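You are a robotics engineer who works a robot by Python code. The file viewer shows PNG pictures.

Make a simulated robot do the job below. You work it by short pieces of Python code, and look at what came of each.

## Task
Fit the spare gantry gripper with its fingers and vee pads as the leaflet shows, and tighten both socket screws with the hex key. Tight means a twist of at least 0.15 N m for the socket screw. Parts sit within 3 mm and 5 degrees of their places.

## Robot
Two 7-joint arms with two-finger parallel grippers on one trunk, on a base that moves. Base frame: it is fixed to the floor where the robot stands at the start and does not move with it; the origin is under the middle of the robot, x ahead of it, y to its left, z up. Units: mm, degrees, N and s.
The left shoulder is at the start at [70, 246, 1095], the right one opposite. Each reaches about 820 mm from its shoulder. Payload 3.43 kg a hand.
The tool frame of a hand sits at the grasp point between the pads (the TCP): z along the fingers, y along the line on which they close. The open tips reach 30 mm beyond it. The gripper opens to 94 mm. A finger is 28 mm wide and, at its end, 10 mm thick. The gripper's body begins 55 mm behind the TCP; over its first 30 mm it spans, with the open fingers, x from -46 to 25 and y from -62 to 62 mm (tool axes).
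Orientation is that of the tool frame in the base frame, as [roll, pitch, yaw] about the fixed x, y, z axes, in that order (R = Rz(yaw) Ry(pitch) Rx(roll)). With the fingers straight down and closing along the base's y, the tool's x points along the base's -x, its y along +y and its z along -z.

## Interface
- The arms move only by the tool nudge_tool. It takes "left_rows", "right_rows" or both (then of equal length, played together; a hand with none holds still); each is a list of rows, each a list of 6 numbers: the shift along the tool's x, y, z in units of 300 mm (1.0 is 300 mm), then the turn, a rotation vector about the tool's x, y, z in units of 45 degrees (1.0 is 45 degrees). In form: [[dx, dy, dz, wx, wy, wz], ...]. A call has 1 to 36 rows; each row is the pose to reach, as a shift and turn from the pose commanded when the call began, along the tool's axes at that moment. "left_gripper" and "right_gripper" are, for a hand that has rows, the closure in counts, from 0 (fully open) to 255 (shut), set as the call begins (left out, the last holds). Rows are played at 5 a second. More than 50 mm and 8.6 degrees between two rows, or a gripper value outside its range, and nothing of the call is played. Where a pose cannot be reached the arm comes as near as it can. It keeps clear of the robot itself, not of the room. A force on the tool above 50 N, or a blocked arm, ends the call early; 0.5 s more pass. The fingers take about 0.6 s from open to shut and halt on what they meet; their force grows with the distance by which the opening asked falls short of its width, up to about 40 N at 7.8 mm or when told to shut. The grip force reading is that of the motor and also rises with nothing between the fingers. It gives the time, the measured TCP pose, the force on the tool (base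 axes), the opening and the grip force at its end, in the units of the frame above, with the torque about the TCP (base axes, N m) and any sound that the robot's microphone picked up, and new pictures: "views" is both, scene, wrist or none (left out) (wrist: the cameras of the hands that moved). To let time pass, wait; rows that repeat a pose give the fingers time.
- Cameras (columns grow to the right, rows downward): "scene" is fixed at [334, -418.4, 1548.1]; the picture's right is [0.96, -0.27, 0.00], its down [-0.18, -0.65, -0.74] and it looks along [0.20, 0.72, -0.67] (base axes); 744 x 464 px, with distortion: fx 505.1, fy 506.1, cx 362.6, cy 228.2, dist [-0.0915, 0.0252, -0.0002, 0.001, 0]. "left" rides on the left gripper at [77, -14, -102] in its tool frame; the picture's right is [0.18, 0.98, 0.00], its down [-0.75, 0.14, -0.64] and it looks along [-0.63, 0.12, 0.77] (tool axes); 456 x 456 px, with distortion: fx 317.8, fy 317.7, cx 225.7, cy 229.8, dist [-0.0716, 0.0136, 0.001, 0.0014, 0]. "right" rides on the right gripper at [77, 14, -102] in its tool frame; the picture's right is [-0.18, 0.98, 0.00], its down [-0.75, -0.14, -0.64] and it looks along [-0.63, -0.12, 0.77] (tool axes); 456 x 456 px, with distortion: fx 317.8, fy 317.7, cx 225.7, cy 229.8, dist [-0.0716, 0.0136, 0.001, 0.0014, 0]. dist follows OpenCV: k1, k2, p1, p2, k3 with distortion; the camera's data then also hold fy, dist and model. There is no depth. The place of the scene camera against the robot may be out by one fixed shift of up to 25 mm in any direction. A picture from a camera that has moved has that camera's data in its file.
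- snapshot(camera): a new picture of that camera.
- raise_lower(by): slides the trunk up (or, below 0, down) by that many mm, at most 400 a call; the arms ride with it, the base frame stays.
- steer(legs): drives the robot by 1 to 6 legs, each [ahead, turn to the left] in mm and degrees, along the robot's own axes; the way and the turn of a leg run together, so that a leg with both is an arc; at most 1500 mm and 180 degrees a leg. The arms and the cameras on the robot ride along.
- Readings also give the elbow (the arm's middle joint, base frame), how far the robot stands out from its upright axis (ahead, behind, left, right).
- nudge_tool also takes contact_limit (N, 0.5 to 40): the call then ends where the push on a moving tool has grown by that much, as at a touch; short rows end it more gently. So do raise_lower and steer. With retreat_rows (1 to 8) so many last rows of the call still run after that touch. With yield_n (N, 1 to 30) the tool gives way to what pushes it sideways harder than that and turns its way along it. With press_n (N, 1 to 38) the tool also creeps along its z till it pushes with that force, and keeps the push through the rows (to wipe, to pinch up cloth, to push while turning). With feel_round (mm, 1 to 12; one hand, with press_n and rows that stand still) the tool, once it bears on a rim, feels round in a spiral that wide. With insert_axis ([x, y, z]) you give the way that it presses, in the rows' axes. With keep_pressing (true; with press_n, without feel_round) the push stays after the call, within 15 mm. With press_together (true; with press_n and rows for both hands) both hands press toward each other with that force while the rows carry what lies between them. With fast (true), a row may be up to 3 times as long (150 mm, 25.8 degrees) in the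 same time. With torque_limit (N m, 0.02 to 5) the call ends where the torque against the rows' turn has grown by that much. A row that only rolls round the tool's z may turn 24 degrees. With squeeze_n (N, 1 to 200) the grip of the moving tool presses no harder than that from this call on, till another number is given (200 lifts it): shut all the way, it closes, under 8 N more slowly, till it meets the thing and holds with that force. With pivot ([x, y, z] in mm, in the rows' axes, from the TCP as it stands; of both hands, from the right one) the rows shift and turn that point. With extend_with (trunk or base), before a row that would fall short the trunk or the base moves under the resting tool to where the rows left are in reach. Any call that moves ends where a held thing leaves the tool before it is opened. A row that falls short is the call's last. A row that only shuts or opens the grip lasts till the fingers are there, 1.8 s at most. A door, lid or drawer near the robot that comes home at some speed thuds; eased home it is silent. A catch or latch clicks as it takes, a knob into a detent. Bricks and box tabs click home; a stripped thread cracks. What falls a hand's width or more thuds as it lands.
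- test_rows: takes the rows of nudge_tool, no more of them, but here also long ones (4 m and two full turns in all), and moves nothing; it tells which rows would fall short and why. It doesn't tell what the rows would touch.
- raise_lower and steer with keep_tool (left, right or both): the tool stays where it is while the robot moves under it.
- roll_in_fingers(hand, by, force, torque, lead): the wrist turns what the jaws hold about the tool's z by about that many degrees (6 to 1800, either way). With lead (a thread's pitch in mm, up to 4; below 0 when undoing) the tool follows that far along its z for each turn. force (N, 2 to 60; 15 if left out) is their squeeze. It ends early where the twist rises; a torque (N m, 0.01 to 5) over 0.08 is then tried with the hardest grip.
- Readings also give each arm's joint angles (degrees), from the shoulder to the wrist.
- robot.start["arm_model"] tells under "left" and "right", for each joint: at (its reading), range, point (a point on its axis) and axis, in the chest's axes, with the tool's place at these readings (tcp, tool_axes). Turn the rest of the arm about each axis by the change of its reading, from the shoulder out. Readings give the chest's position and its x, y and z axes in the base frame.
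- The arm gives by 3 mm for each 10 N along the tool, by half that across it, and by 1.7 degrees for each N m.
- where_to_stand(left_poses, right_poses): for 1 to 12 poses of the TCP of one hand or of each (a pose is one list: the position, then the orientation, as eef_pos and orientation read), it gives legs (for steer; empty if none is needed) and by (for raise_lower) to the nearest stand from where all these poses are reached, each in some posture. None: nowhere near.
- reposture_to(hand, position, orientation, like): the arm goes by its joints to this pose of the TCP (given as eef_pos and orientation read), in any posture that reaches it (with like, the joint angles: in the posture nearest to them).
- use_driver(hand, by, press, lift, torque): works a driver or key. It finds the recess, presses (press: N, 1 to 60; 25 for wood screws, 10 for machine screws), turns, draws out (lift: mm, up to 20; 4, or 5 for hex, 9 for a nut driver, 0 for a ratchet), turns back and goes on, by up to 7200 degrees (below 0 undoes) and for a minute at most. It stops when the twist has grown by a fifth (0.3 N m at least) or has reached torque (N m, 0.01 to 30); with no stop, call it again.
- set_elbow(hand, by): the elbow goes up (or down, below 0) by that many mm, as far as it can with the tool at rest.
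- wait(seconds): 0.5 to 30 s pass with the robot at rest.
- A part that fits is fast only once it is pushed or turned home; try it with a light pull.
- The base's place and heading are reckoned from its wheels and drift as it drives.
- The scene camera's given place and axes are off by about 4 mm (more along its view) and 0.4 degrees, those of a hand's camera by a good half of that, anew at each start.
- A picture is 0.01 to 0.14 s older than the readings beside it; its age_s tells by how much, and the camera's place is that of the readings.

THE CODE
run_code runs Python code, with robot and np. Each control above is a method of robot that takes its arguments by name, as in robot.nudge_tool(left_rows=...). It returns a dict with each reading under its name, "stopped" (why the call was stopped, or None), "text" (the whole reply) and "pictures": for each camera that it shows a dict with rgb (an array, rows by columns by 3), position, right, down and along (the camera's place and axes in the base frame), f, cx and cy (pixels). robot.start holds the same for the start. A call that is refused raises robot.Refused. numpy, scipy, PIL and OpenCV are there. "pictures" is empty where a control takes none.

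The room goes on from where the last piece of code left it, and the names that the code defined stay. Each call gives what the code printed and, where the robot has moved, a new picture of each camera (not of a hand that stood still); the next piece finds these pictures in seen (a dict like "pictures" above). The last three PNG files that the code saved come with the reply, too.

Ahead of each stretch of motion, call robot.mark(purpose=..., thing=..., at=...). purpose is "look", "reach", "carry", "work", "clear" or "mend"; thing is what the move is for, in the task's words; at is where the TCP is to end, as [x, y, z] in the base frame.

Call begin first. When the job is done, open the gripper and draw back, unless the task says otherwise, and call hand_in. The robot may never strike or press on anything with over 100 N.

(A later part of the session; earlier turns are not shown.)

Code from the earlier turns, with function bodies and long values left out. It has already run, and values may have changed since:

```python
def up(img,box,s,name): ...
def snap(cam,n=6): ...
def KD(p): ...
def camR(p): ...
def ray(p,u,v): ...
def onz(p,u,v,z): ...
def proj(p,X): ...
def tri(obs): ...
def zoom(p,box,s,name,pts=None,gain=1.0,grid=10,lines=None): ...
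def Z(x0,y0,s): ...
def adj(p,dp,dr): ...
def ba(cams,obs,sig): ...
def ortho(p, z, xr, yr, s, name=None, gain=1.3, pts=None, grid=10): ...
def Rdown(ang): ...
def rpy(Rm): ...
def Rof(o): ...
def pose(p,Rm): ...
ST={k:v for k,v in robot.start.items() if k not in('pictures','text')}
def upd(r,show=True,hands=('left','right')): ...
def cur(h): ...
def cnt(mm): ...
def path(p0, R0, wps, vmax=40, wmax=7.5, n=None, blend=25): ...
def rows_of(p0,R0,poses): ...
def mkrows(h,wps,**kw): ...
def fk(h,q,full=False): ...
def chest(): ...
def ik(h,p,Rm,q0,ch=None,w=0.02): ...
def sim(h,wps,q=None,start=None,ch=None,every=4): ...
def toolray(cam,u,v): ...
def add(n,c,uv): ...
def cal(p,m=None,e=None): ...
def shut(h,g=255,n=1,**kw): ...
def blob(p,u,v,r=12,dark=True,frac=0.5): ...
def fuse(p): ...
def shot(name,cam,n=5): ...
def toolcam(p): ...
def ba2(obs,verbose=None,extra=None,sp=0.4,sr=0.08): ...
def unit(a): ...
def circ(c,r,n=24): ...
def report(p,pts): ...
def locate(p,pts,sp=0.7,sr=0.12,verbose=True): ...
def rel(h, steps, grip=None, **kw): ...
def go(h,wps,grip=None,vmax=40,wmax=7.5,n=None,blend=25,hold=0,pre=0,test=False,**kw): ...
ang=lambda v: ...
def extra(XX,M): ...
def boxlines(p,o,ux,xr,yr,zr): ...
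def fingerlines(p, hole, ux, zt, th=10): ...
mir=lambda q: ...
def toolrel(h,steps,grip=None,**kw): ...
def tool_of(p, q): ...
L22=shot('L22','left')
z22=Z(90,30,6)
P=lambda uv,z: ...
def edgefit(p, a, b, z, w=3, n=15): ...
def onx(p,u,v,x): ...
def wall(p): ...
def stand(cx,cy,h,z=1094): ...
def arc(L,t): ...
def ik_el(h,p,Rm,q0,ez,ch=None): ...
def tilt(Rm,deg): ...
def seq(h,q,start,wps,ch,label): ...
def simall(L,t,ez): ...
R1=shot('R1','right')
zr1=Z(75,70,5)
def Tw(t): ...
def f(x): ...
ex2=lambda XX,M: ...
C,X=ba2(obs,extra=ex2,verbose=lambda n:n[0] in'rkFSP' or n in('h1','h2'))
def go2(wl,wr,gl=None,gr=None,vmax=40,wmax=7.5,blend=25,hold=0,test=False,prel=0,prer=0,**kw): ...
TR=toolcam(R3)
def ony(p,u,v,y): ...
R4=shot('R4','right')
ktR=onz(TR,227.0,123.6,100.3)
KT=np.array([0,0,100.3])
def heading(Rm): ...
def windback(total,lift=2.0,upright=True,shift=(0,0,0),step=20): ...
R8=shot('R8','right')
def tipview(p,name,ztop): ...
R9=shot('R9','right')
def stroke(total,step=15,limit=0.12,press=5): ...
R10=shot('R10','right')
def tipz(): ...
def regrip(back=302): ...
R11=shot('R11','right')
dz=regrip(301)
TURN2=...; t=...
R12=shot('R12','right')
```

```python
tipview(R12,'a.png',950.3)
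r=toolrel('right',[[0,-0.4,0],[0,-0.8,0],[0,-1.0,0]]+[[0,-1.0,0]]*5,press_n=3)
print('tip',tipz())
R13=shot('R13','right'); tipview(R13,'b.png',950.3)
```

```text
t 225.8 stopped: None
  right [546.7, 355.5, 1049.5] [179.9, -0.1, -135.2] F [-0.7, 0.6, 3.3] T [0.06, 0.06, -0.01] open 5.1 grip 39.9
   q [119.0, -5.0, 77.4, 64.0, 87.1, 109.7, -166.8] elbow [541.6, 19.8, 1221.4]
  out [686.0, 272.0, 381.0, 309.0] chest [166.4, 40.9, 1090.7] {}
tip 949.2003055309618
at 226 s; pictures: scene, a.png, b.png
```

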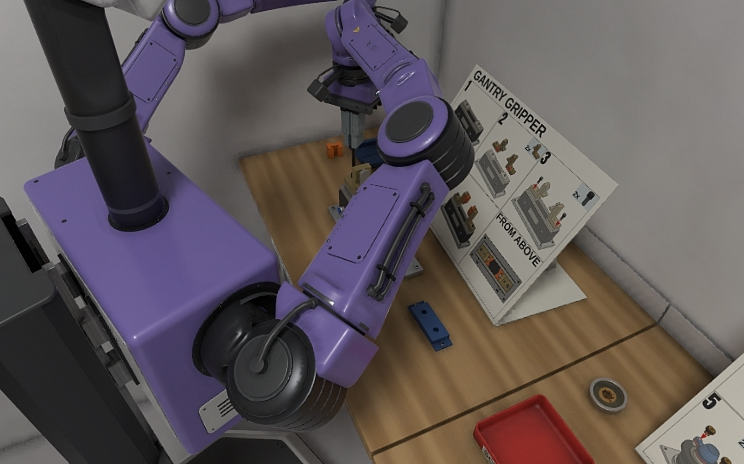

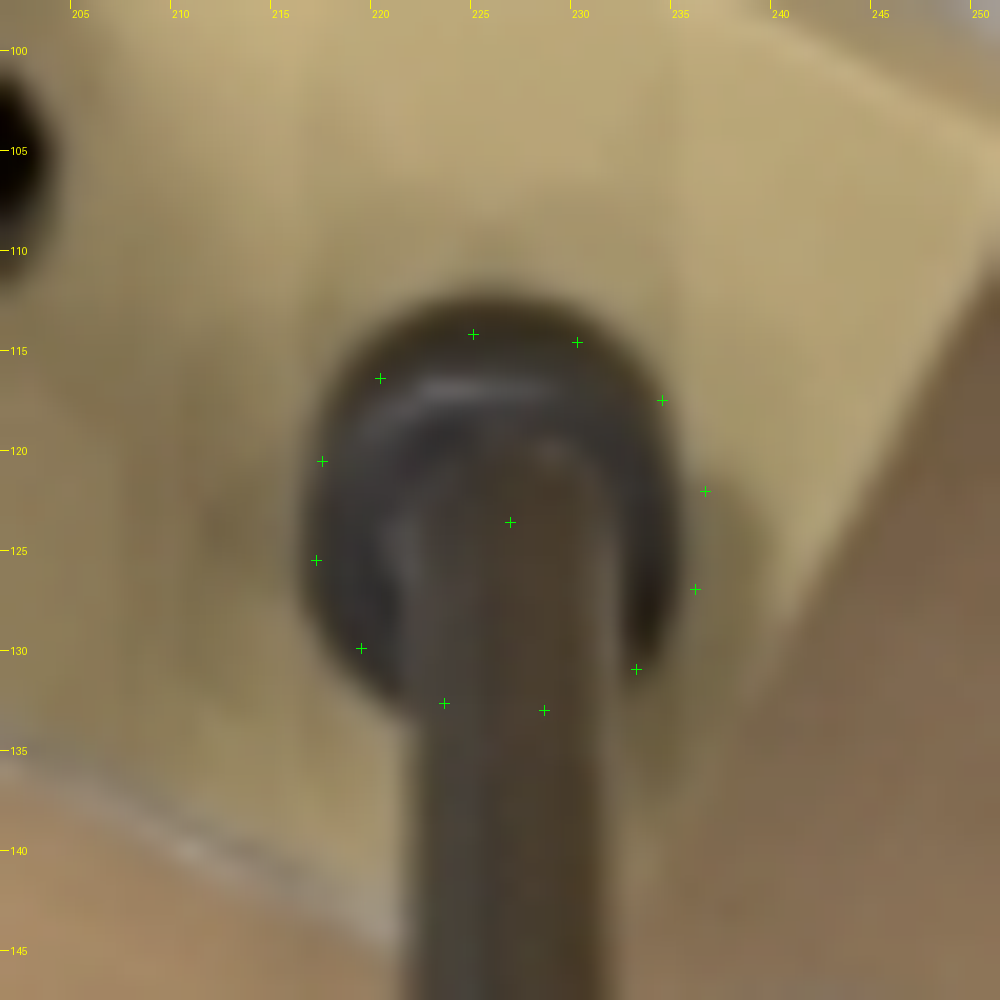

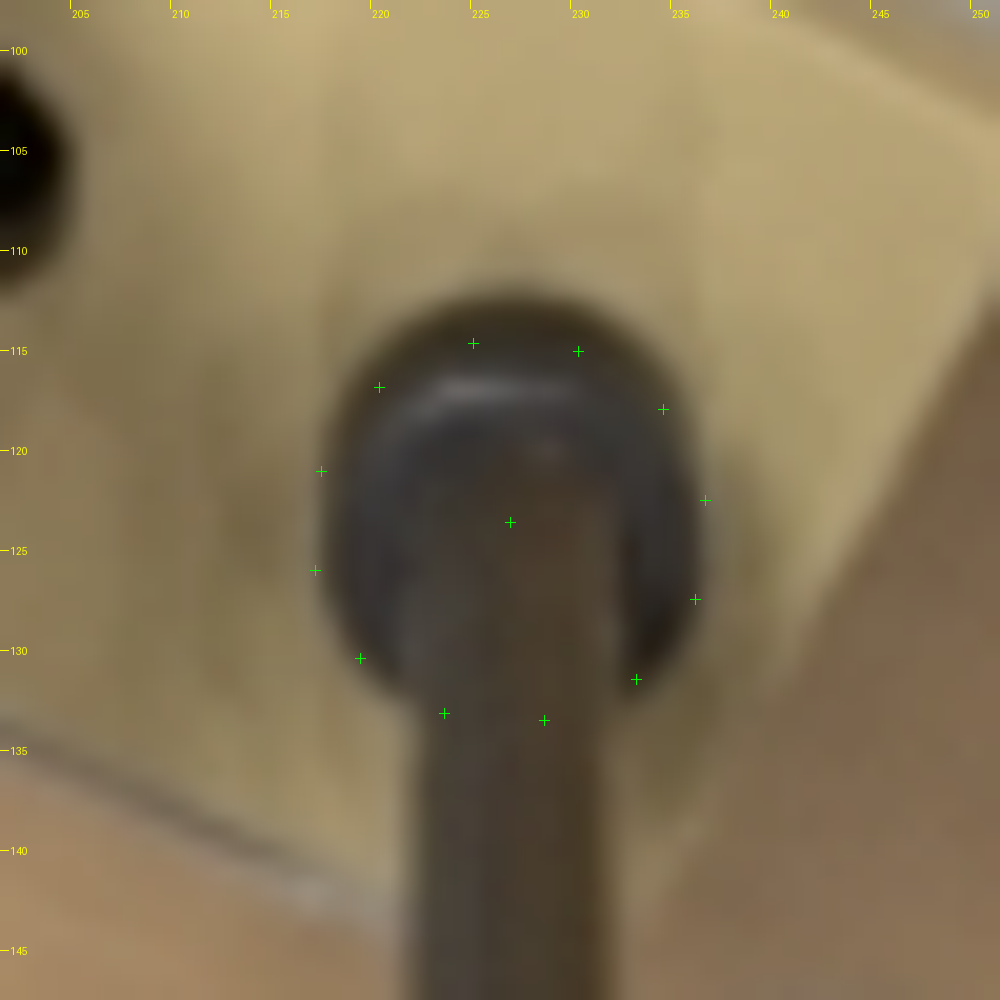

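```python
r=toolrel('right',[[-0.4,0,0],[-0.8,0,0],[-1.0,0,0]]+[[-1.0,0,0]]*6,press_n=4)
print('tip',tipz())
R14=shot('R14','right'); tipview(R14,'b.png',950.3)
```

```text
t 227.8 stopped: None
  right [546.8, 357.7, 1045.2] [-179.9, -0.1, -135.2] F [-0.9, -0.6, 5.2] T [-0.04, -0.02, 0.0] open 5.1 grip 40.3
   q [118.5, -5.3, 77.2, 63.9, 86.9, 109.4, -166.6] elbow [542.5, 22.7, 1220.0]
  out [686.0, 272.0, 381.0, 309.0] chest [166.3, 40.6, 1090.8] {}
tip 944.9003055309619
at 228 s; pictures: scene, right, b.png
```

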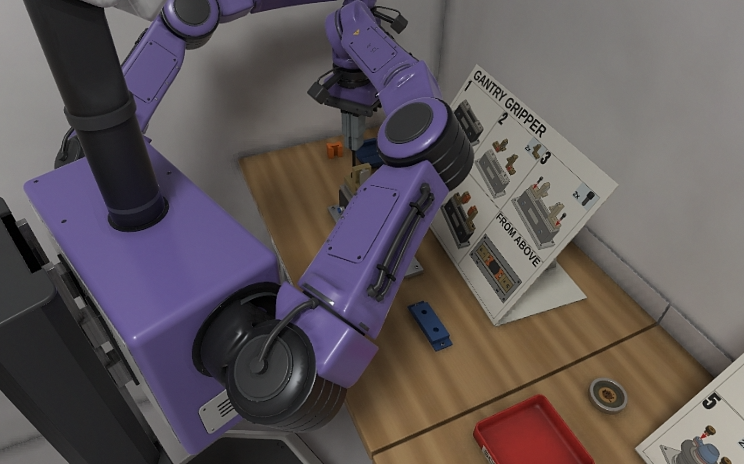

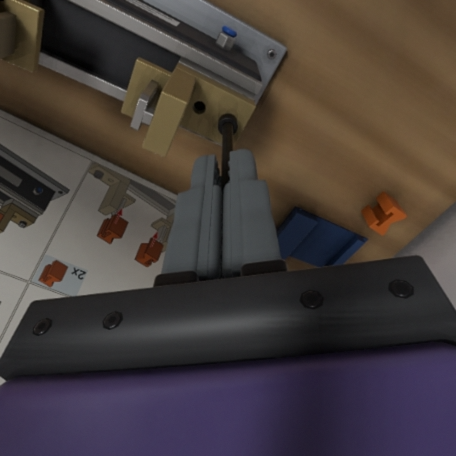

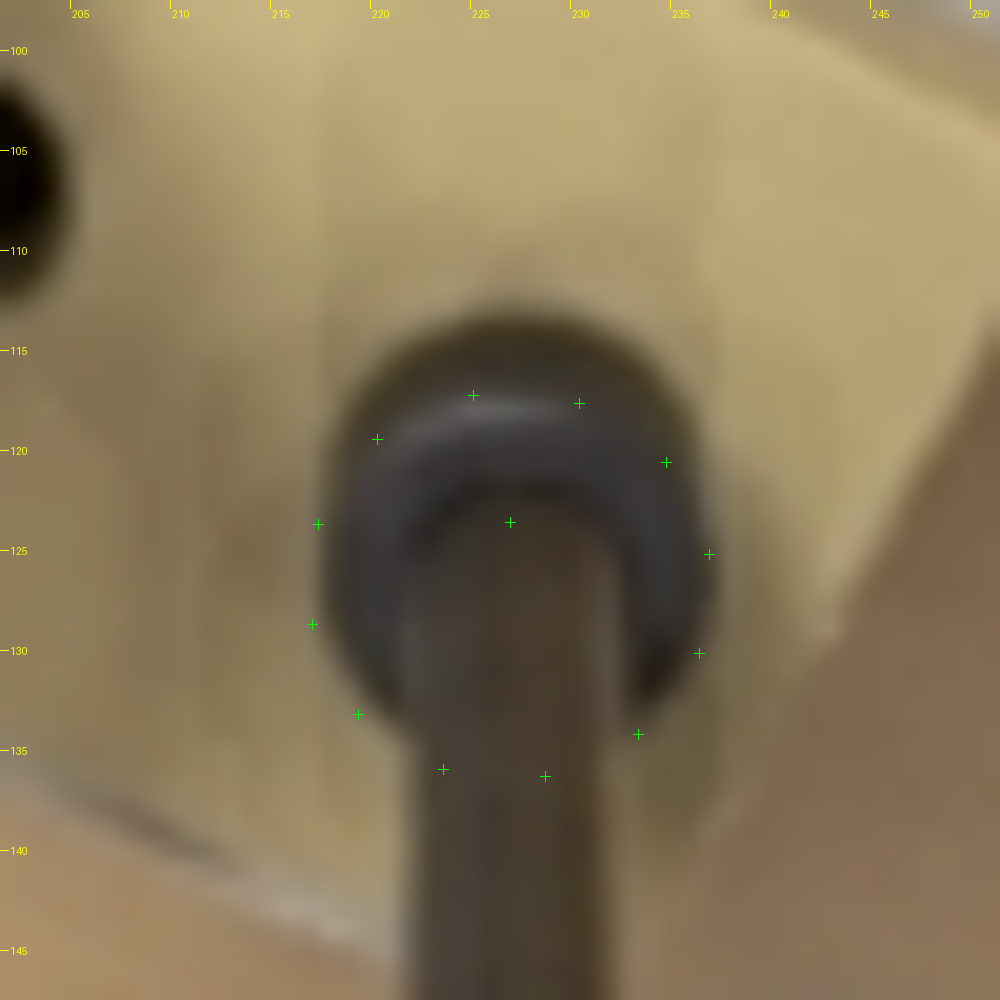

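```python
from scipy.ndimage import map_coordinates
def headpos(p,v0=124.0,u0=227.2):
    # silhouette of the screw head (upper half): returns u of its middle and v of its front edge
    g=p['rgb'].astype(float)[...,:2].mean(2)
    for it in range(3):
        pts=[]
        for a in np.radians(np.arange(-100,101,10)):
            d=np.array([np.sin(a),-np.cos(a)]); s=np.arange(6.5,15.5,.1)
            pr=map_coordinates(g,[v0+s*d[1],u0+s*d[0]],order=3); gr=np.gradient(pr); k=np.argmax(gr); w=np.clip(gr-0.6*gr[k],0,None)*(abs(s-s[k])<1.5)
            pts.append(np.array([u0,v0])+d*(w@s)/w.sum())
        pts=np.array(pts); uc=np.median((pts[:5,0]+pts[::-1][:5,0])/2); vt=pts[9:12,1].mean(); u0=uc; v0=vt+11
    return uc,vt,(pts[-2,0]-pts[1,0])
for p in(R8,R9,R10,R11,R12,R13,R14): print(np.round(headpos(p),2),round(p['tcp'][2],1))
t,r=stroke(312,step=13,limit=0.1); TURN2+=t; print(TURN2)
R15=shot('R15','right'); print(headpos(R15))
```

```text
[227.   109.13  18.85] 1056.2
[227.15 113.26  19.19] 1047.5
[227.21 113.24  19.36] 1046.9
[227.17 113.21  19.3 ] 1044.8
[226.12 112.36  18.92] 1050.3
[227.06 112.29  18.91] 1049.4
[227.27 113.18  19.39] 1044.8
t 233.5 stopped: None
  right [545.4, 356.6, 1044.2] [-179.8, -0.1, -86.9] F [-0.6, -0.6, 5.8] T [0.05, -0.03, 0.03] open 5.1 grip 39.8
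   q [112.8, -4.2, 85.1, 64.4, 74.8, 115.3, 144.5] elbow [555.2, 22.1, 1199.9]
  out [686.0, 272.0, 381.0, 309.0] chest [166.3, 40.5, 1090.7] {}
turned 311.7 tip [545.8 356.4 943.9]
1325.2
(np.float64(227.22224009216825), np.float64(113.17649186928516), np.float64(19.330181154235987))
at 233 s; pictures: scene, right
```

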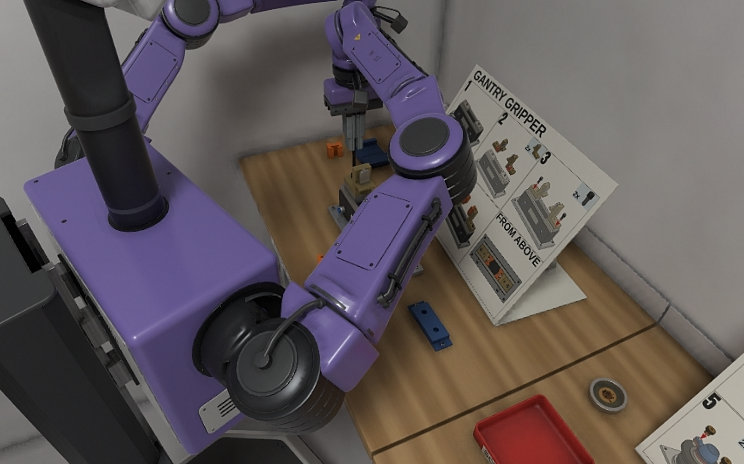

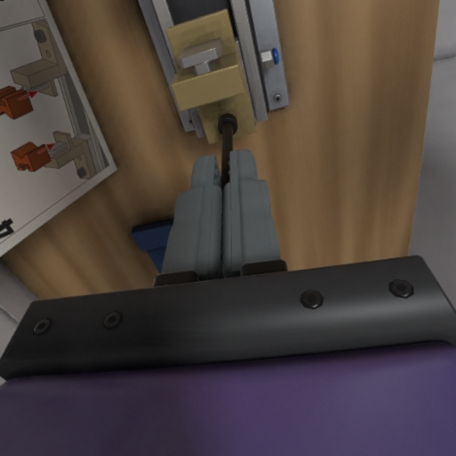

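```python
REF=onz(TR,227.2,113.22,103.5)
def centre_off(zin,name='Rtmp'):
    p=shot(name,'right',3); h=p['tcp'][2]-zin
    u,v,w=headpos(p,v0=124-0.55*h); d=onz(TR,u,v,103.5+h)-REF; print('head',round(u,2),round(v,2),round(w,1),'h',round(h,1),'off',d[:2].round(2)); return d,h
def regrip(back=301):
    z0=cur('right')[0][2]; windback(back,lift=10,upright=False)
    d,h=centre_off(z0); assert h>5.2 and np.abs(d[:2]).max()<2.5
    toolrel('right',[[d[0],d[1],z] for z in np.r_[0.5,np.arange(2,h+5.1,2.2)]],contact_limit=5)
    dz=cur('right')[0][2]-z0; print('depth against before',round(dz,1)); return dz
dz=regrip()
if dz<1.8:
    t,r=stroke(165,step=5,limit=0.1); TURN2+=t; print(TURN2)
```

```text
t 238.0 stopped: None
  right [547.6, 356.6, 1053.4] [-179.9, -0.1, -146.4] F [0.2, 0.6, 0.2] T [-0.04, -0.04, -0.03] open 5.1 grip 40.0
   q [118.7, -5.4, 78.0, 63.1, 86.0, 110.9, -156.5] elbow [540.4, 21.8, 1222.4]
  out [687.0, 272.0, 381.0, 309.0] chest [166.8, 40.9, 1090.7] {}
head 227.43 108.6 18.9 h 8.2 off [0.23 0.21]
t 240.1 stopped: stopped in row 7 (right hand): the force on the tool changed by as much as was asked; the commanded pose now lies on the row's line, as far along as the tool got
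  right [548.2, 356.9, 1044.1] [-179.8, -0.1, -146.4] F [0.8, 0.9, 0.8] T [0.06, -0.01, 0.0] open 5.1 grip 40.0
   q [118.0, -5.1, 77.9, 64.1, 85.8, 109.8, -155.4] elbow [545.5, 21.7, 1218.3]
  out [687.0, 272.0, 381.0, 309.0] chest [166.7, 40.9, 1090.6] {}
depth against before -0.1
t 247.5 stopped: None
  right [547.0, 357.0, 1044.7] [-179.9, 0.0, 48.7] F [0.9, 1.8, 4.3] T [0.08, -0.04, 0.02] open 5.1 grip 39.8
   q [115.3, -4.5, 81.5, 64.2, 80.4, 112.4, 9.3] elbow [549.7, 21.0, 1207.4]
  out [686.0, 272.0, 381.0, 309.0] chest [166.3, 40.9, 1090.7] {}
turned 164.9 tip [546.9 357.1 944.4]
1490.1000000000001
at 248 s; pictures: scene, right
```

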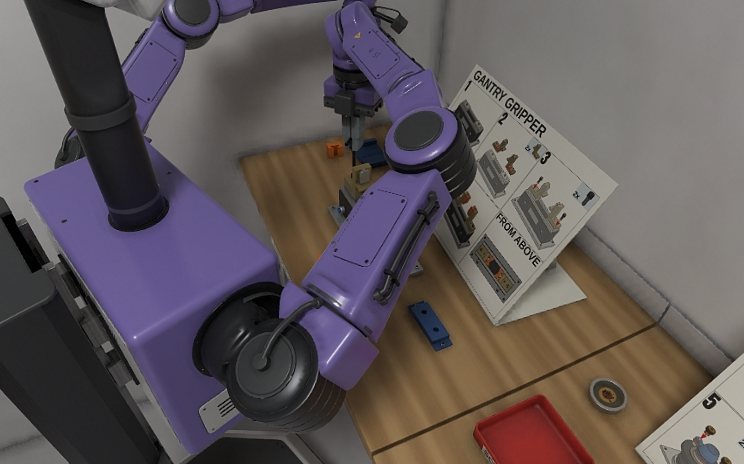

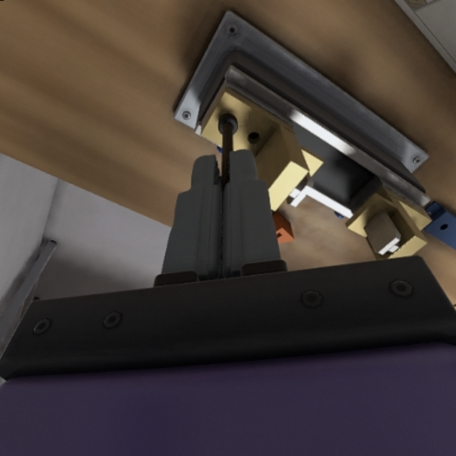

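```python
t,r=stroke(145,step=5,limit=0.1); TURN2+=t; print(TURN2)
R16=shot('R16','right'); print(R16['tcp'],headpos(R16)); zoom(R16,(150,40,310,200),7,'a.png',gain=1.6)
```

```text
t 254.6 stopped: stopped in row 30 (right hand): the torque grew by the amount asked; the commanded pose is now the measured one
  right [546.6, 356.7, 1044.3] [-179.8, 0.2, -92.2] F [-1.1, -0.3, 1.0] T [0.01, -0.01, 0.0] open 5.1 grip 40.3
   q [111.0, -3.9, 87.5, 64.8, 71.3, 117.1, 149.6] elbow [560.6, 24.7, 1192.7]
  out [687.0, 272.0, 381.0, 309.0] chest [166.7, 40.9, 1090.6] {}
turned 140.9 tip [547. 357. 944.]
1631.0
[ 546.614059    356.32356733 1043.41034518] (np.float64(227.1602151124581), np.float64(113.0635402658069), np.float64(19.127280286468334))
at 255 s; pictures: scene, right, a.png
```

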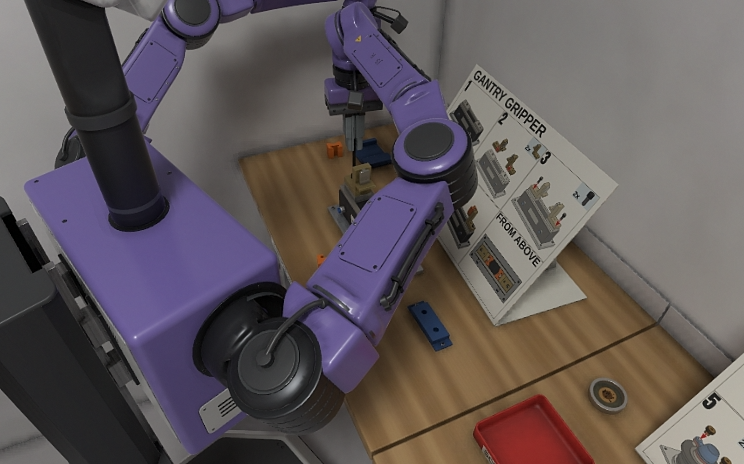

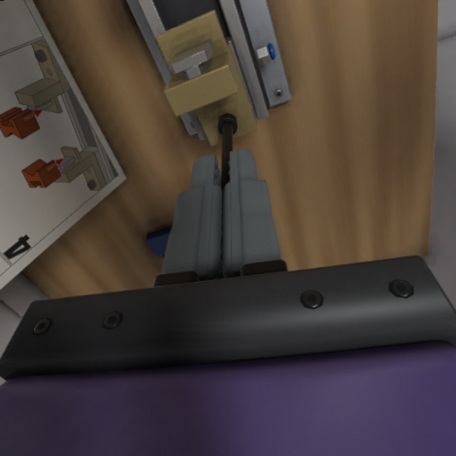

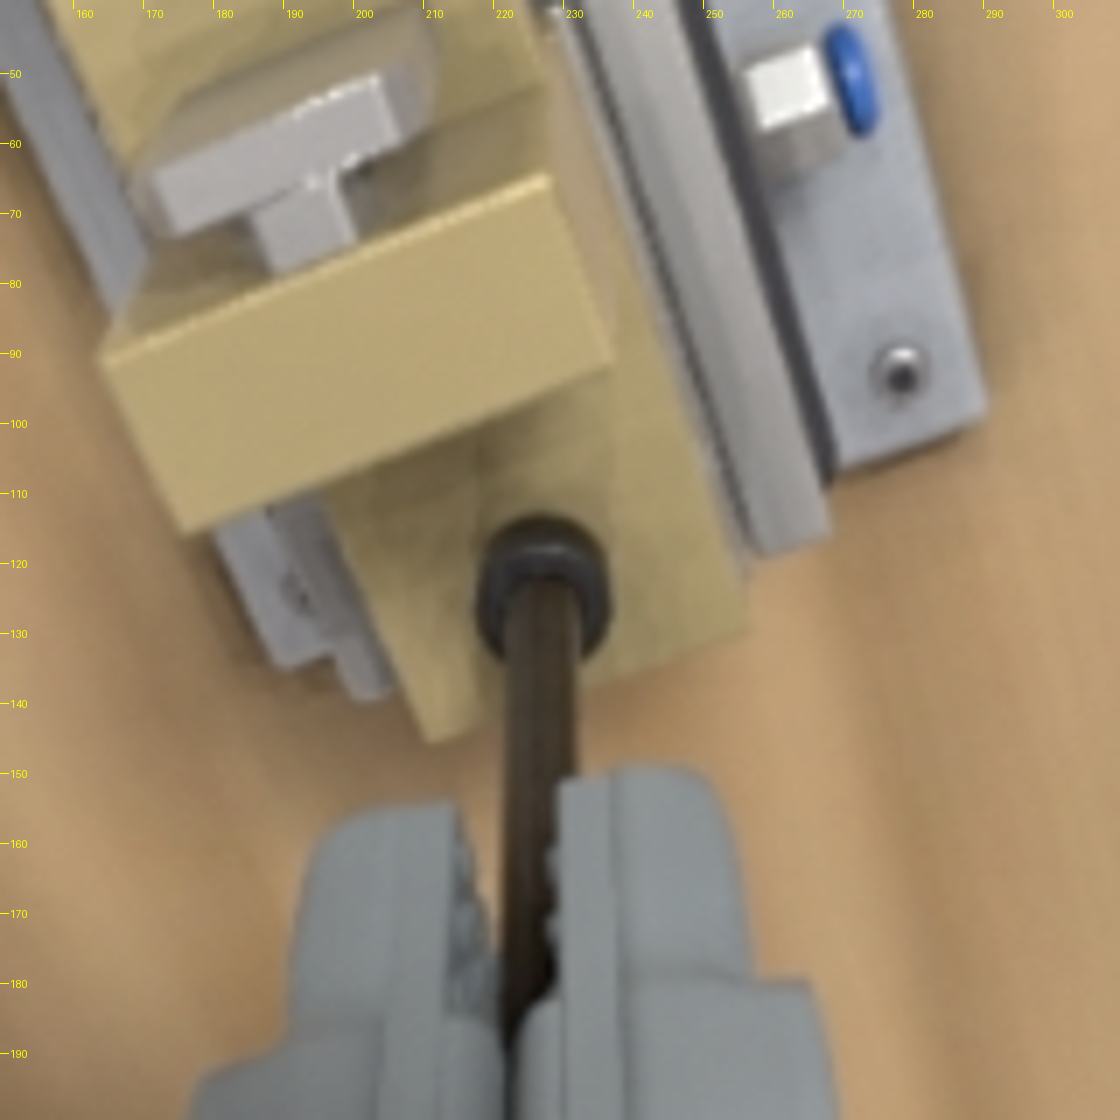

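```python
def tighten(total,limit,step=1.0):
    h0=heading(cur('right')[1])
    rows=[[0,0,0,0,0,float(a/45)] for a in np.arange(step,total+.01,step)]
    r=upd(robot.nudge_tool(right_rows=rows,press_n=6,torque_limit=limit),hands=('right',))
    t=(h0-heading(cur('right')[1])+180)%360-180; print('turned',round(t,1)); return t,r
t,r=tighten(16,0.3); TURN2+=t
R17=shot('R17','right'); print(R17['tcp'],headpos(R17)); zoom(R17,(150,40,310,200),7,'a.png',gain=1.6)
```

```text
t 258.4 stopped: None
  right [546.6, 357.0, 1044.3] [-179.8, 0.1, -107.9] F [0.2, -0.1, 4.5] T [-0.01, -0.08, 0.14] open 5.1 grip 40.6
   q [110.4, -4.1, 88.2, 64.5, 69.7, 118.0, 164.9] elbow [558.8, 26.8, 1188.1]
  out [686.0, 272.0, 381.0, 309.0] chest [166.4, 40.7, 1090.7] {}
turned 15.7
[ 546.72708423  356.80525468 1043.28801843] (np.float64(227.63748420645703), np.float64(112.6875190011305), np.float64(19.647033161802597))
at 258 s; pictures: scene, right, a.png
```

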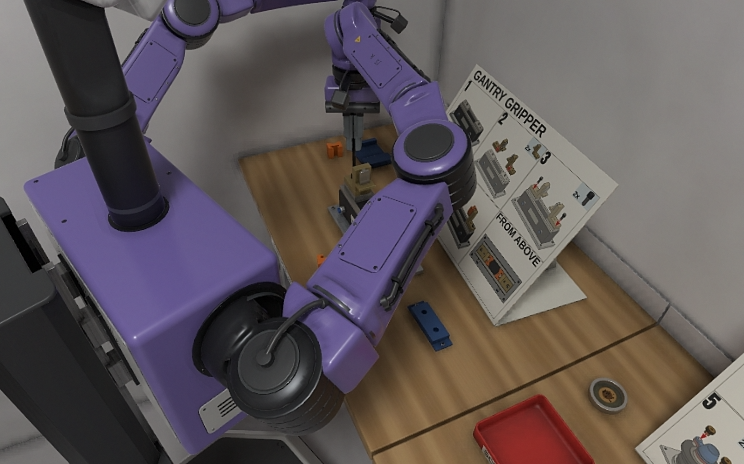

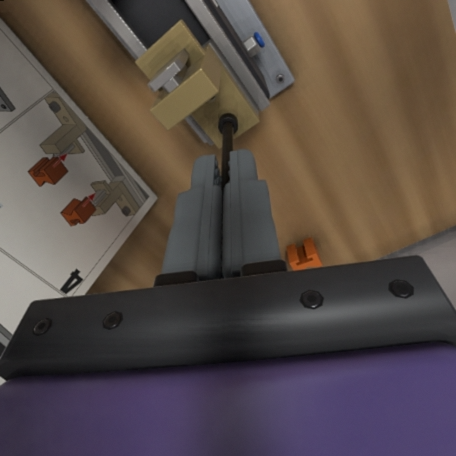

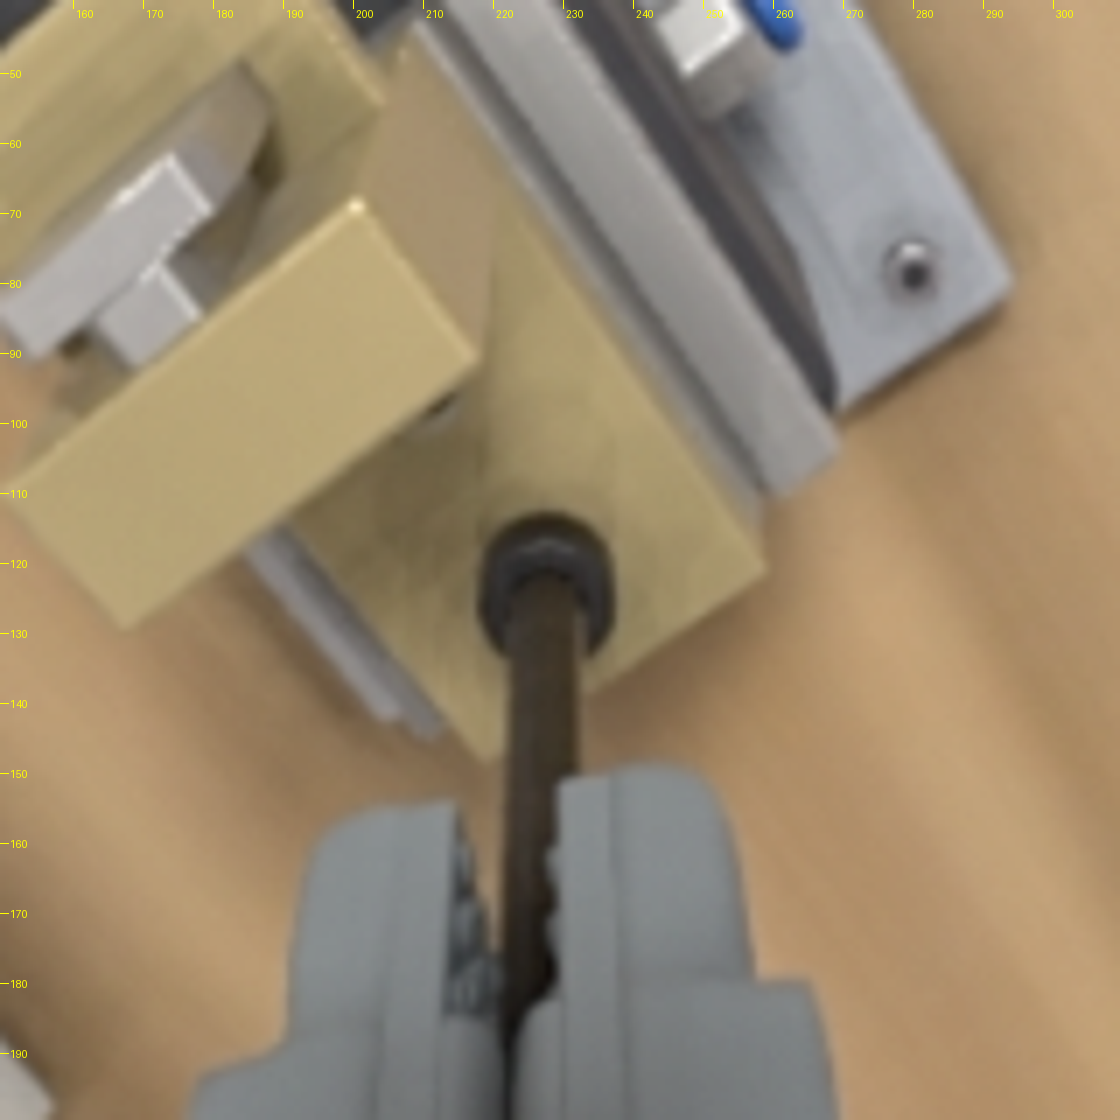

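```python
def ease(a=4): return toolrel('right',[[0,0,0,0,0,-a/2],[0,0,0,0,0,-a]])
ease(4)
dz=regrip(180)
```

```text
t 259.2 stopped: None
  right [546.6, 356.9, 1044.2] [-179.7, 0.1, -104.3] F [-0.7, 0.1, 4.7] T [0.0, -0.01, -0.06] open 5.1 grip 39.9
   q [110.5, -4.0, 88.1, 64.5, 70.0, 117.8, 161.4] elbow [558.8, 26.8, 1188.1]
  out [686.0, 272.0, 381.0, 309.0] chest [166.3, 40.7, 1090.7] {}
t 262.4 stopped: None
  right [547.3, 356.5, 1051.7] [180.0, 0.0, 75.7] F [-0.4, -0.9, -0.1] T [0.0, 0.02, 0.02] open 5.1 grip 39.8
   q [116.4, -4.7, 81.1, 63.7, 81.4, 112.6, -18.2] elbow [547.2, 21.7, 1213.2]
  out [687.0, 272.0, 381.0, 309.0] chest [166.7, 41.0, 1090.7] {}
head 227.15 109.65 19.0 h 6.9 off [-0.   -0.03]
t 264.4 stopped: stopped in row 6 (right hand): the force on the tool changed by as much as was asked; the commanded pose now lies on the row's line, as far along as the tool got
  right [545.7, 356.0, 1043.4] [180.0, 0.1, 75.7] F [-0.4, 0.7, 0.1] T [-0.02, 0.01, 0.0] open 5.1 grip 40.0
   q [115.7, -4.4, 81.0, 64.6, 81.2, 111.8, -17.2] elbow [549.2, 19.3, 1209.5]
  out [687.0, 272.0, 381.0, 309.0] chest [166.7, 40.9, 1090.6] {}
depth against before -0.8
at 264 s; pictures: scene, right
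```

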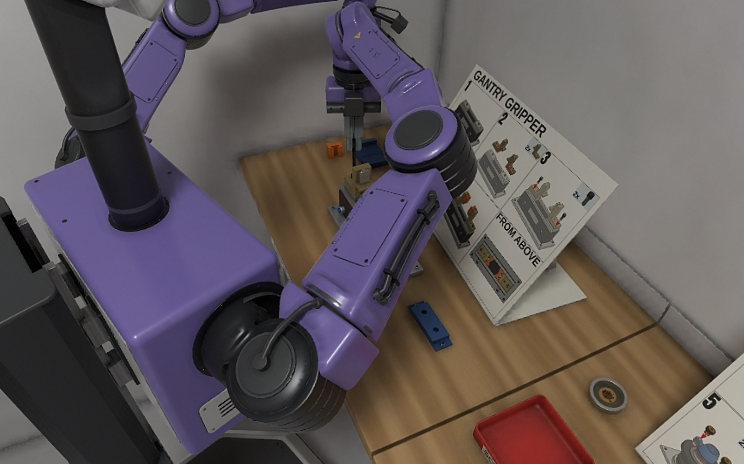

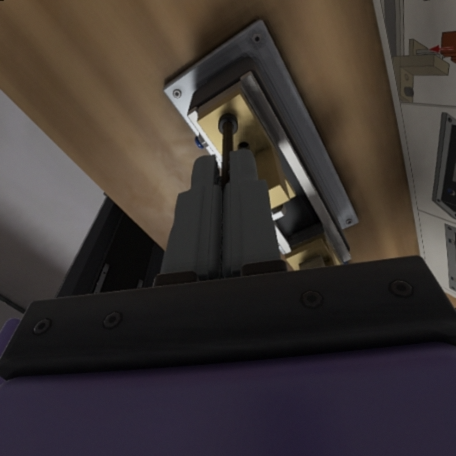

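```python
t,r=tighten(36,0.3,step=1.5)
R18=shot('R18','right'); print(R18['tcp'],headpos(R18)); zoom(R18,(150,40,310,200),7,'a.png',gain=1.8)
```

```text
t 270.6 stopped: stopped in row 24 (right hand): the torque grew by the amount asked; the commanded pose is now the measured one
  right [546.0, 356.0, 1043.3] [-179.6, -0.1, 41.9] F [0.2, -0.6, 0.7] T [0.01, 0.0, 0.06] open 5.2 grip 40.0
   q [114.8, -4.0, 82.2, 64.7, 79.8, 112.4, 16.5] elbow [549.9, 20.9, 1206.9]
  out [687.0, 272.0, 381.0, 309.0] chest [166.8, 41.0, 1090.6] {}
turned 33.8
[ 547.25304638  355.82368462 1043.24926579] (np.float64(228.25892182117184), np.float64(112.51903730092995), np.float64(19.7593208161405))
at 271 s; pictures: scene, right, a.png
```

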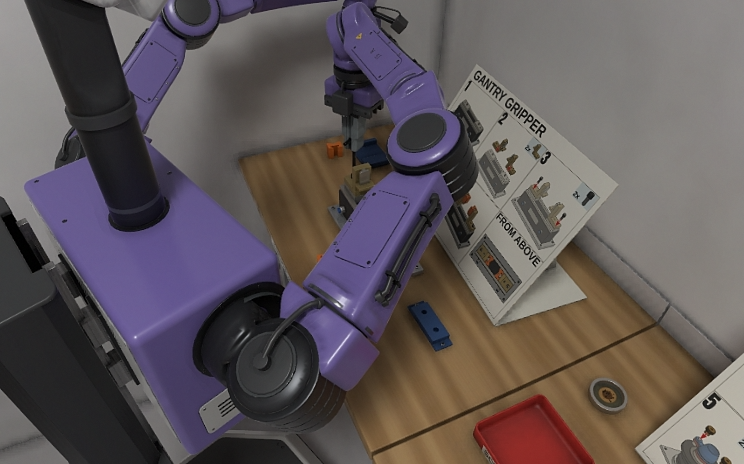

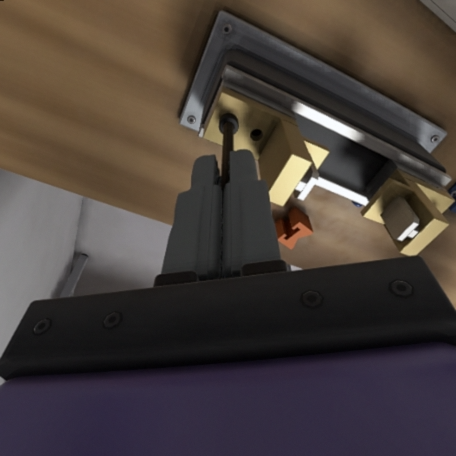

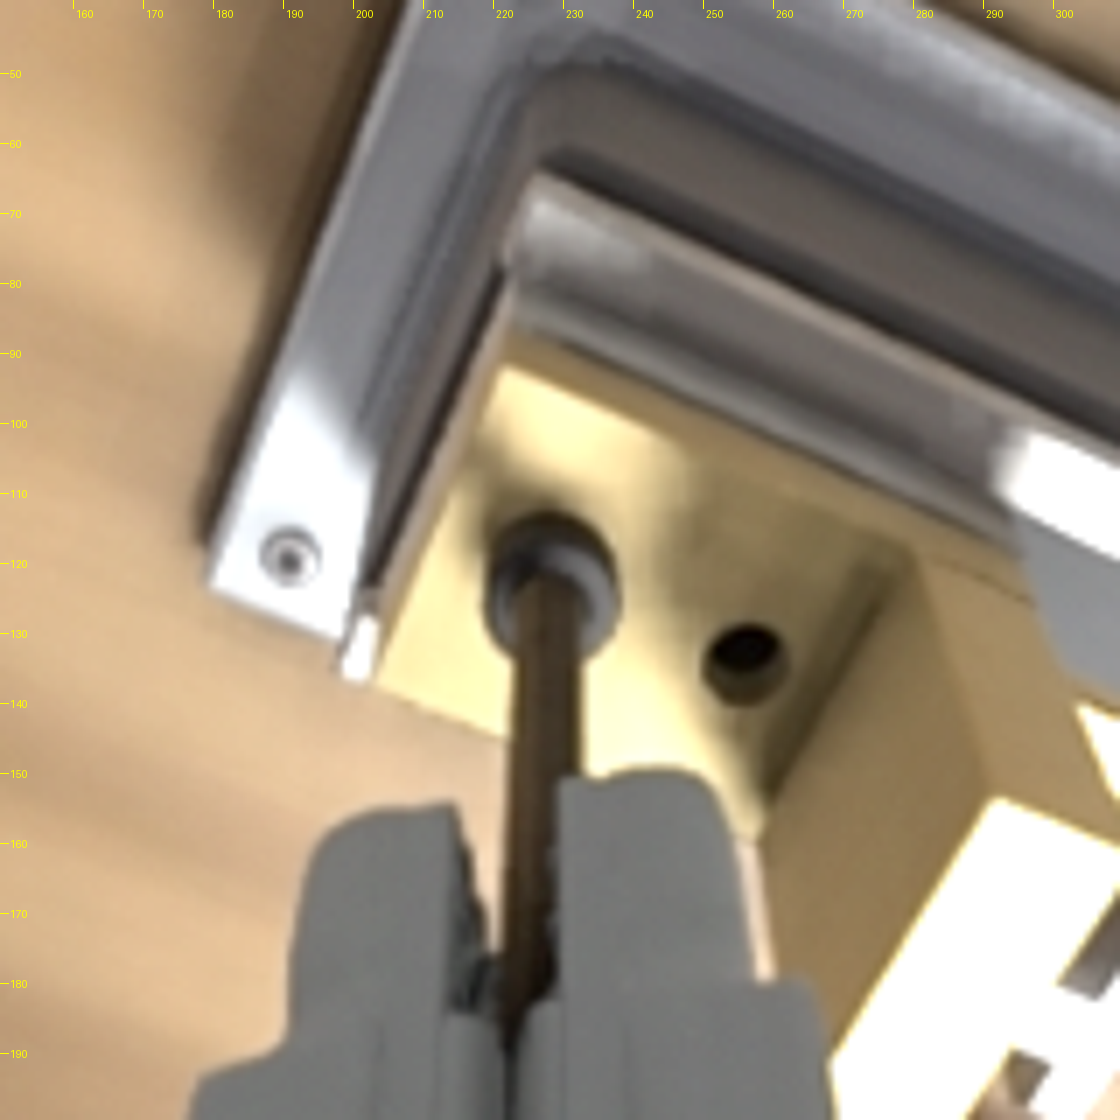

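```python
ease(3)
robot.mark(purpose='carry',thing='hex key',at=[571.1,178.4,1060])
p0,R0_=cur('right'); h0=heading(R0_); S1top=X['S1top'].copy(); print(S1top)
wr=[(p0+[0,0,22],R0_),(p0+[1,-2,72],Rdown(h0+25)),(S1top+[-1,10,165],Rdown(190)),(S1top+[0,0,128],Rdown(222))]
sim('right',wr,every=6)
r=go('right',wr,vmax=22,wmax=8,blend=7,hold=1)
R19=shot('R19','right',10)
zoom(R19,(202,88,252,138),20,'a.png',gain=2.2,grid=5,pts=list(proj(cal(R19),[S1top]))+list(proj(TR,[ktR])))
zoom(R19,(120,20,340,200),5,'b.png',gain=1.5)
```

```text
t 271.4 stopped: None
  right [546.1, 356.1, 1043.3] [-179.6, 0.2, 44.9] F [-0.1, -0.2, 0.4] T [-0.01, 0.03, 0.01] open 5.2 grip 40.2
   q [114.8, -4.1, 82.1, 64.6, 80.0, 112.4, 13.3] elbow [553.4, 20.8, 1206.2]
  out [687.0, 272.0, 381.0, 309.0] chest [166.6, 40.9, 1090.7] {}
[571.06333276 178.38570512 951.12169007]
0 [ 546.  356. 1059.] [116.  -5.  82.  63.  81. 114.  11.] 0.0 elbow [ 547.   22. 1215.]
6 [ 550.  332. 1115.] [124.  -2.  82.  63.  83. 120. -35.] 0.0 elbow [ 540.    1. 1247.]
12 [ 558.  273. 1116.] [125.  11.  82.  80.  85. 118. -73.] 0.0 elbow [ 567.  -59. 1256.]
18 [ 567.  214. 1116.] [ 128.   23.   82.   93.   86.  117. -115.] 0.0 elbow [ 579. -118. 1258.]
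24 [ 571.  181. 1088.] [ 127.   30.   80.  102.   85.  113. -154.] 0.0 elbow [ 589. -153. 1246.]
26 [ 571.  178. 1079.] [ 126.   31.   80.  104.   85.  112. -161.] 0.0 elbow [ 591. -156. 1242.]
t 277.0 stopped: None
  right [573.3, 177.8, 1078.2] [179.9, 0.2, -137.7] F [-0.2, 0.6, -0.2] T [0.01, -0.02, -0.01] open 5.2 grip 39.8
   q [126.8, 31.1, 79.1, 103.3, 85.7, 111.9, -161.4] elbow [589.4, -158.0, 1242.9]
  out [687.0, 272.0, 381.0, 437.0] chest [166.7, 40.9, 1090.7] {}
at 277 s; pictures: scene, right, a.png, b.png
```

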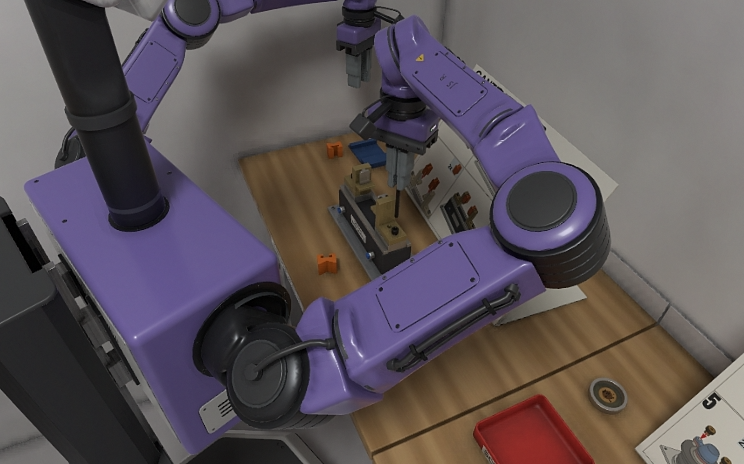

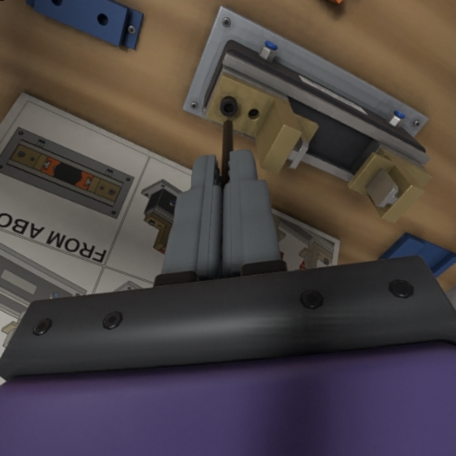

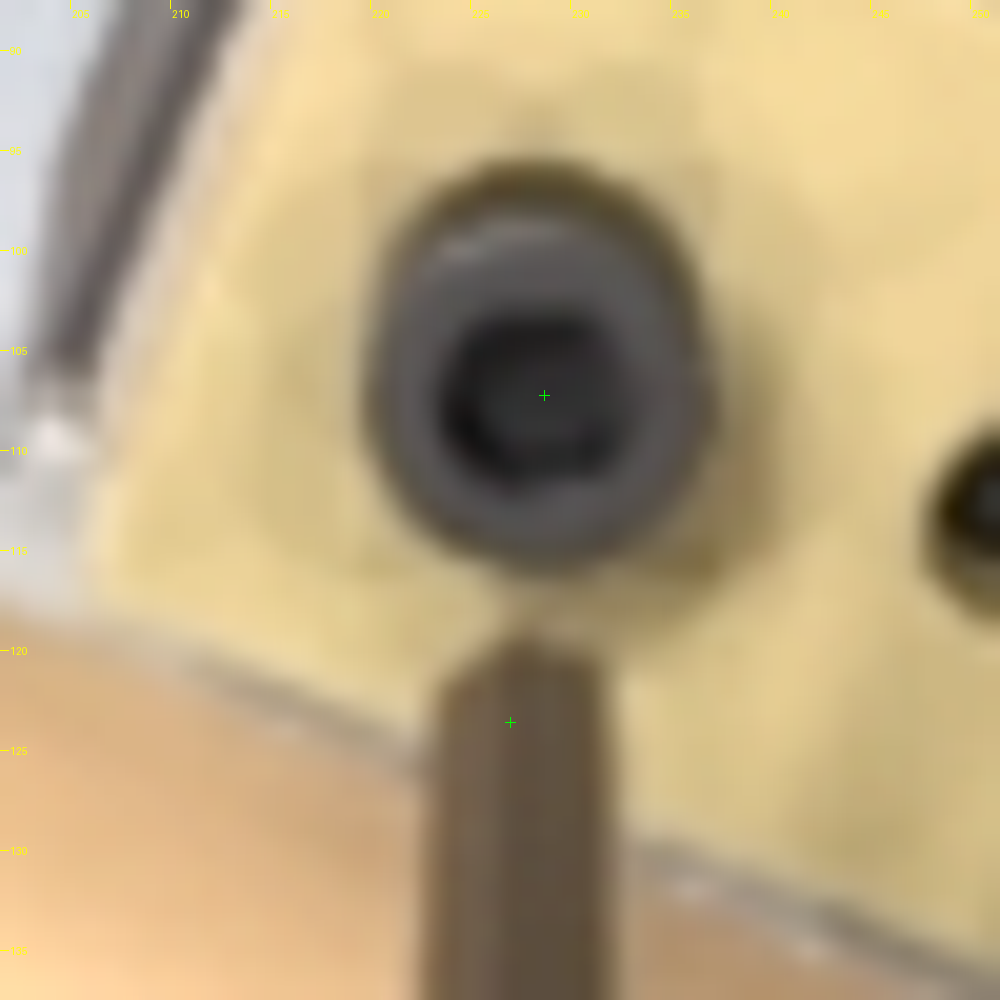

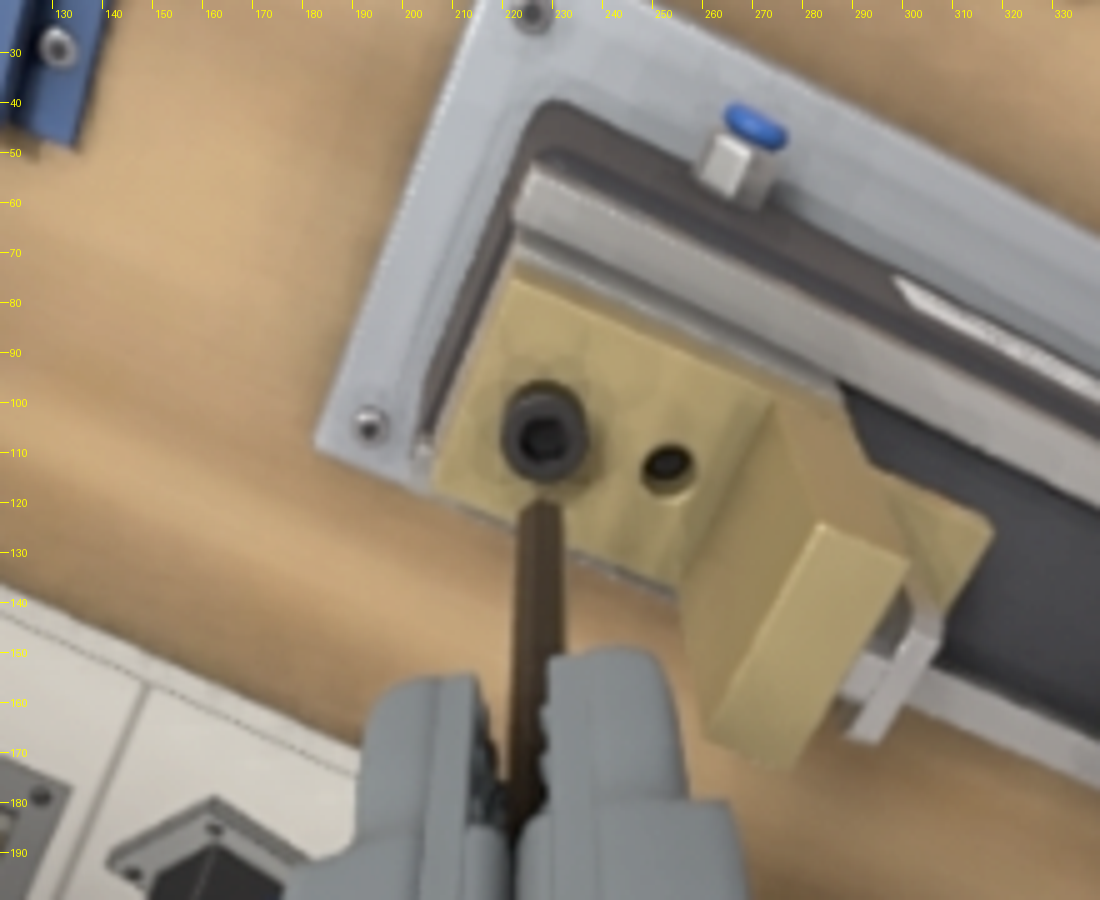

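```python
def hexfit(p,T,uv,z,name=None):
    c=onz(T,*uv,z); g=p['rgb'].astype(float).mean(2)
    for it in range(3):
        A=np.arange(0,360,5.); rr=[]
        for a in A:
            s=np.arange(2.0,4.9,.05); U=proj(T,c+np.outer(s,unit(a))); pr=map_coordinates(g,[U[:,1],U[:,0]],order=3)
            th=(pr[-8:].mean()+pr.min())/2; k=len(s)-1-np.argmax(pr[::-1]<th); rr.append(s[k])
        rr=np.array(rr); e=np.exp(1j*np.radians(A)); m=2*(rr*e).mean(); c=c+[m.real,m.imag,0]
    h6=2*(rr*e**6).mean(); return c,np.degrees(np.angle(h6))/6,abs(h6),rr.mean()
z19r=Z(202,88,20); hz=R19['tcp'][2]-S1top[2]
print(hexfit(R19,TR,z19r(538,400),hz))
print('from R1',hexfit(R1,C['R1'],zr1(810,796),951.1))
print('from L22',hexfit(L22,C['L22'],z22(738,680),951.1), 'heading',heading(R19['Rt']))
def keyedges(p,rows=(126,130,134,138,142)):
    g=p['rgb'].astype(float).mean(2); out=[]
    for v in rows:
        s=np.arange(217,238,.05); gr=np.gradient(map_coordinates(g,[np.full_like(s,v),s],order=3)); out.append((s[np.argmin(gr)]+s[np.argmax(gr)])/2)
    s=np.arange(116.5,123,.05); pr=map_coordinates(g,[s,np.full_like(s,out[0])],order=3)
    return np.round(out,2),s[np.argmin(np.gradient(pr))]
print(keyedges(R4),keyedges(R19))
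```

```text
(array([  1.33132861,   1.28631236, 127.59820543]), np.float64(-23.57005295999319), np.float64(0.020780082485277407), np.float64(3.460416666666662))
from R1 (array([572.14179203, 178.77714143, 951.1       ]), np.float64(21.735493555698493), np.float64(0.09166094062825605), np.float64(3.040277777777774))
from L22 (array([572.01843388, 179.17712459, 951.1       ]), np.float64(23.807588165396357), np.float64(0.03545679925772264), np.float64(4.195833333333326)) heading -137.81529044533616
(array([226.98, 226.98, 226.78, 226.75, 226.85]), np.float64(119.9499999999998)) (array([227.55, 227.43, 227.38, 227.38, 227.38]), np.float64(119.44999999999983))
at 277 s; pictures: none, as the robot has not moved
```

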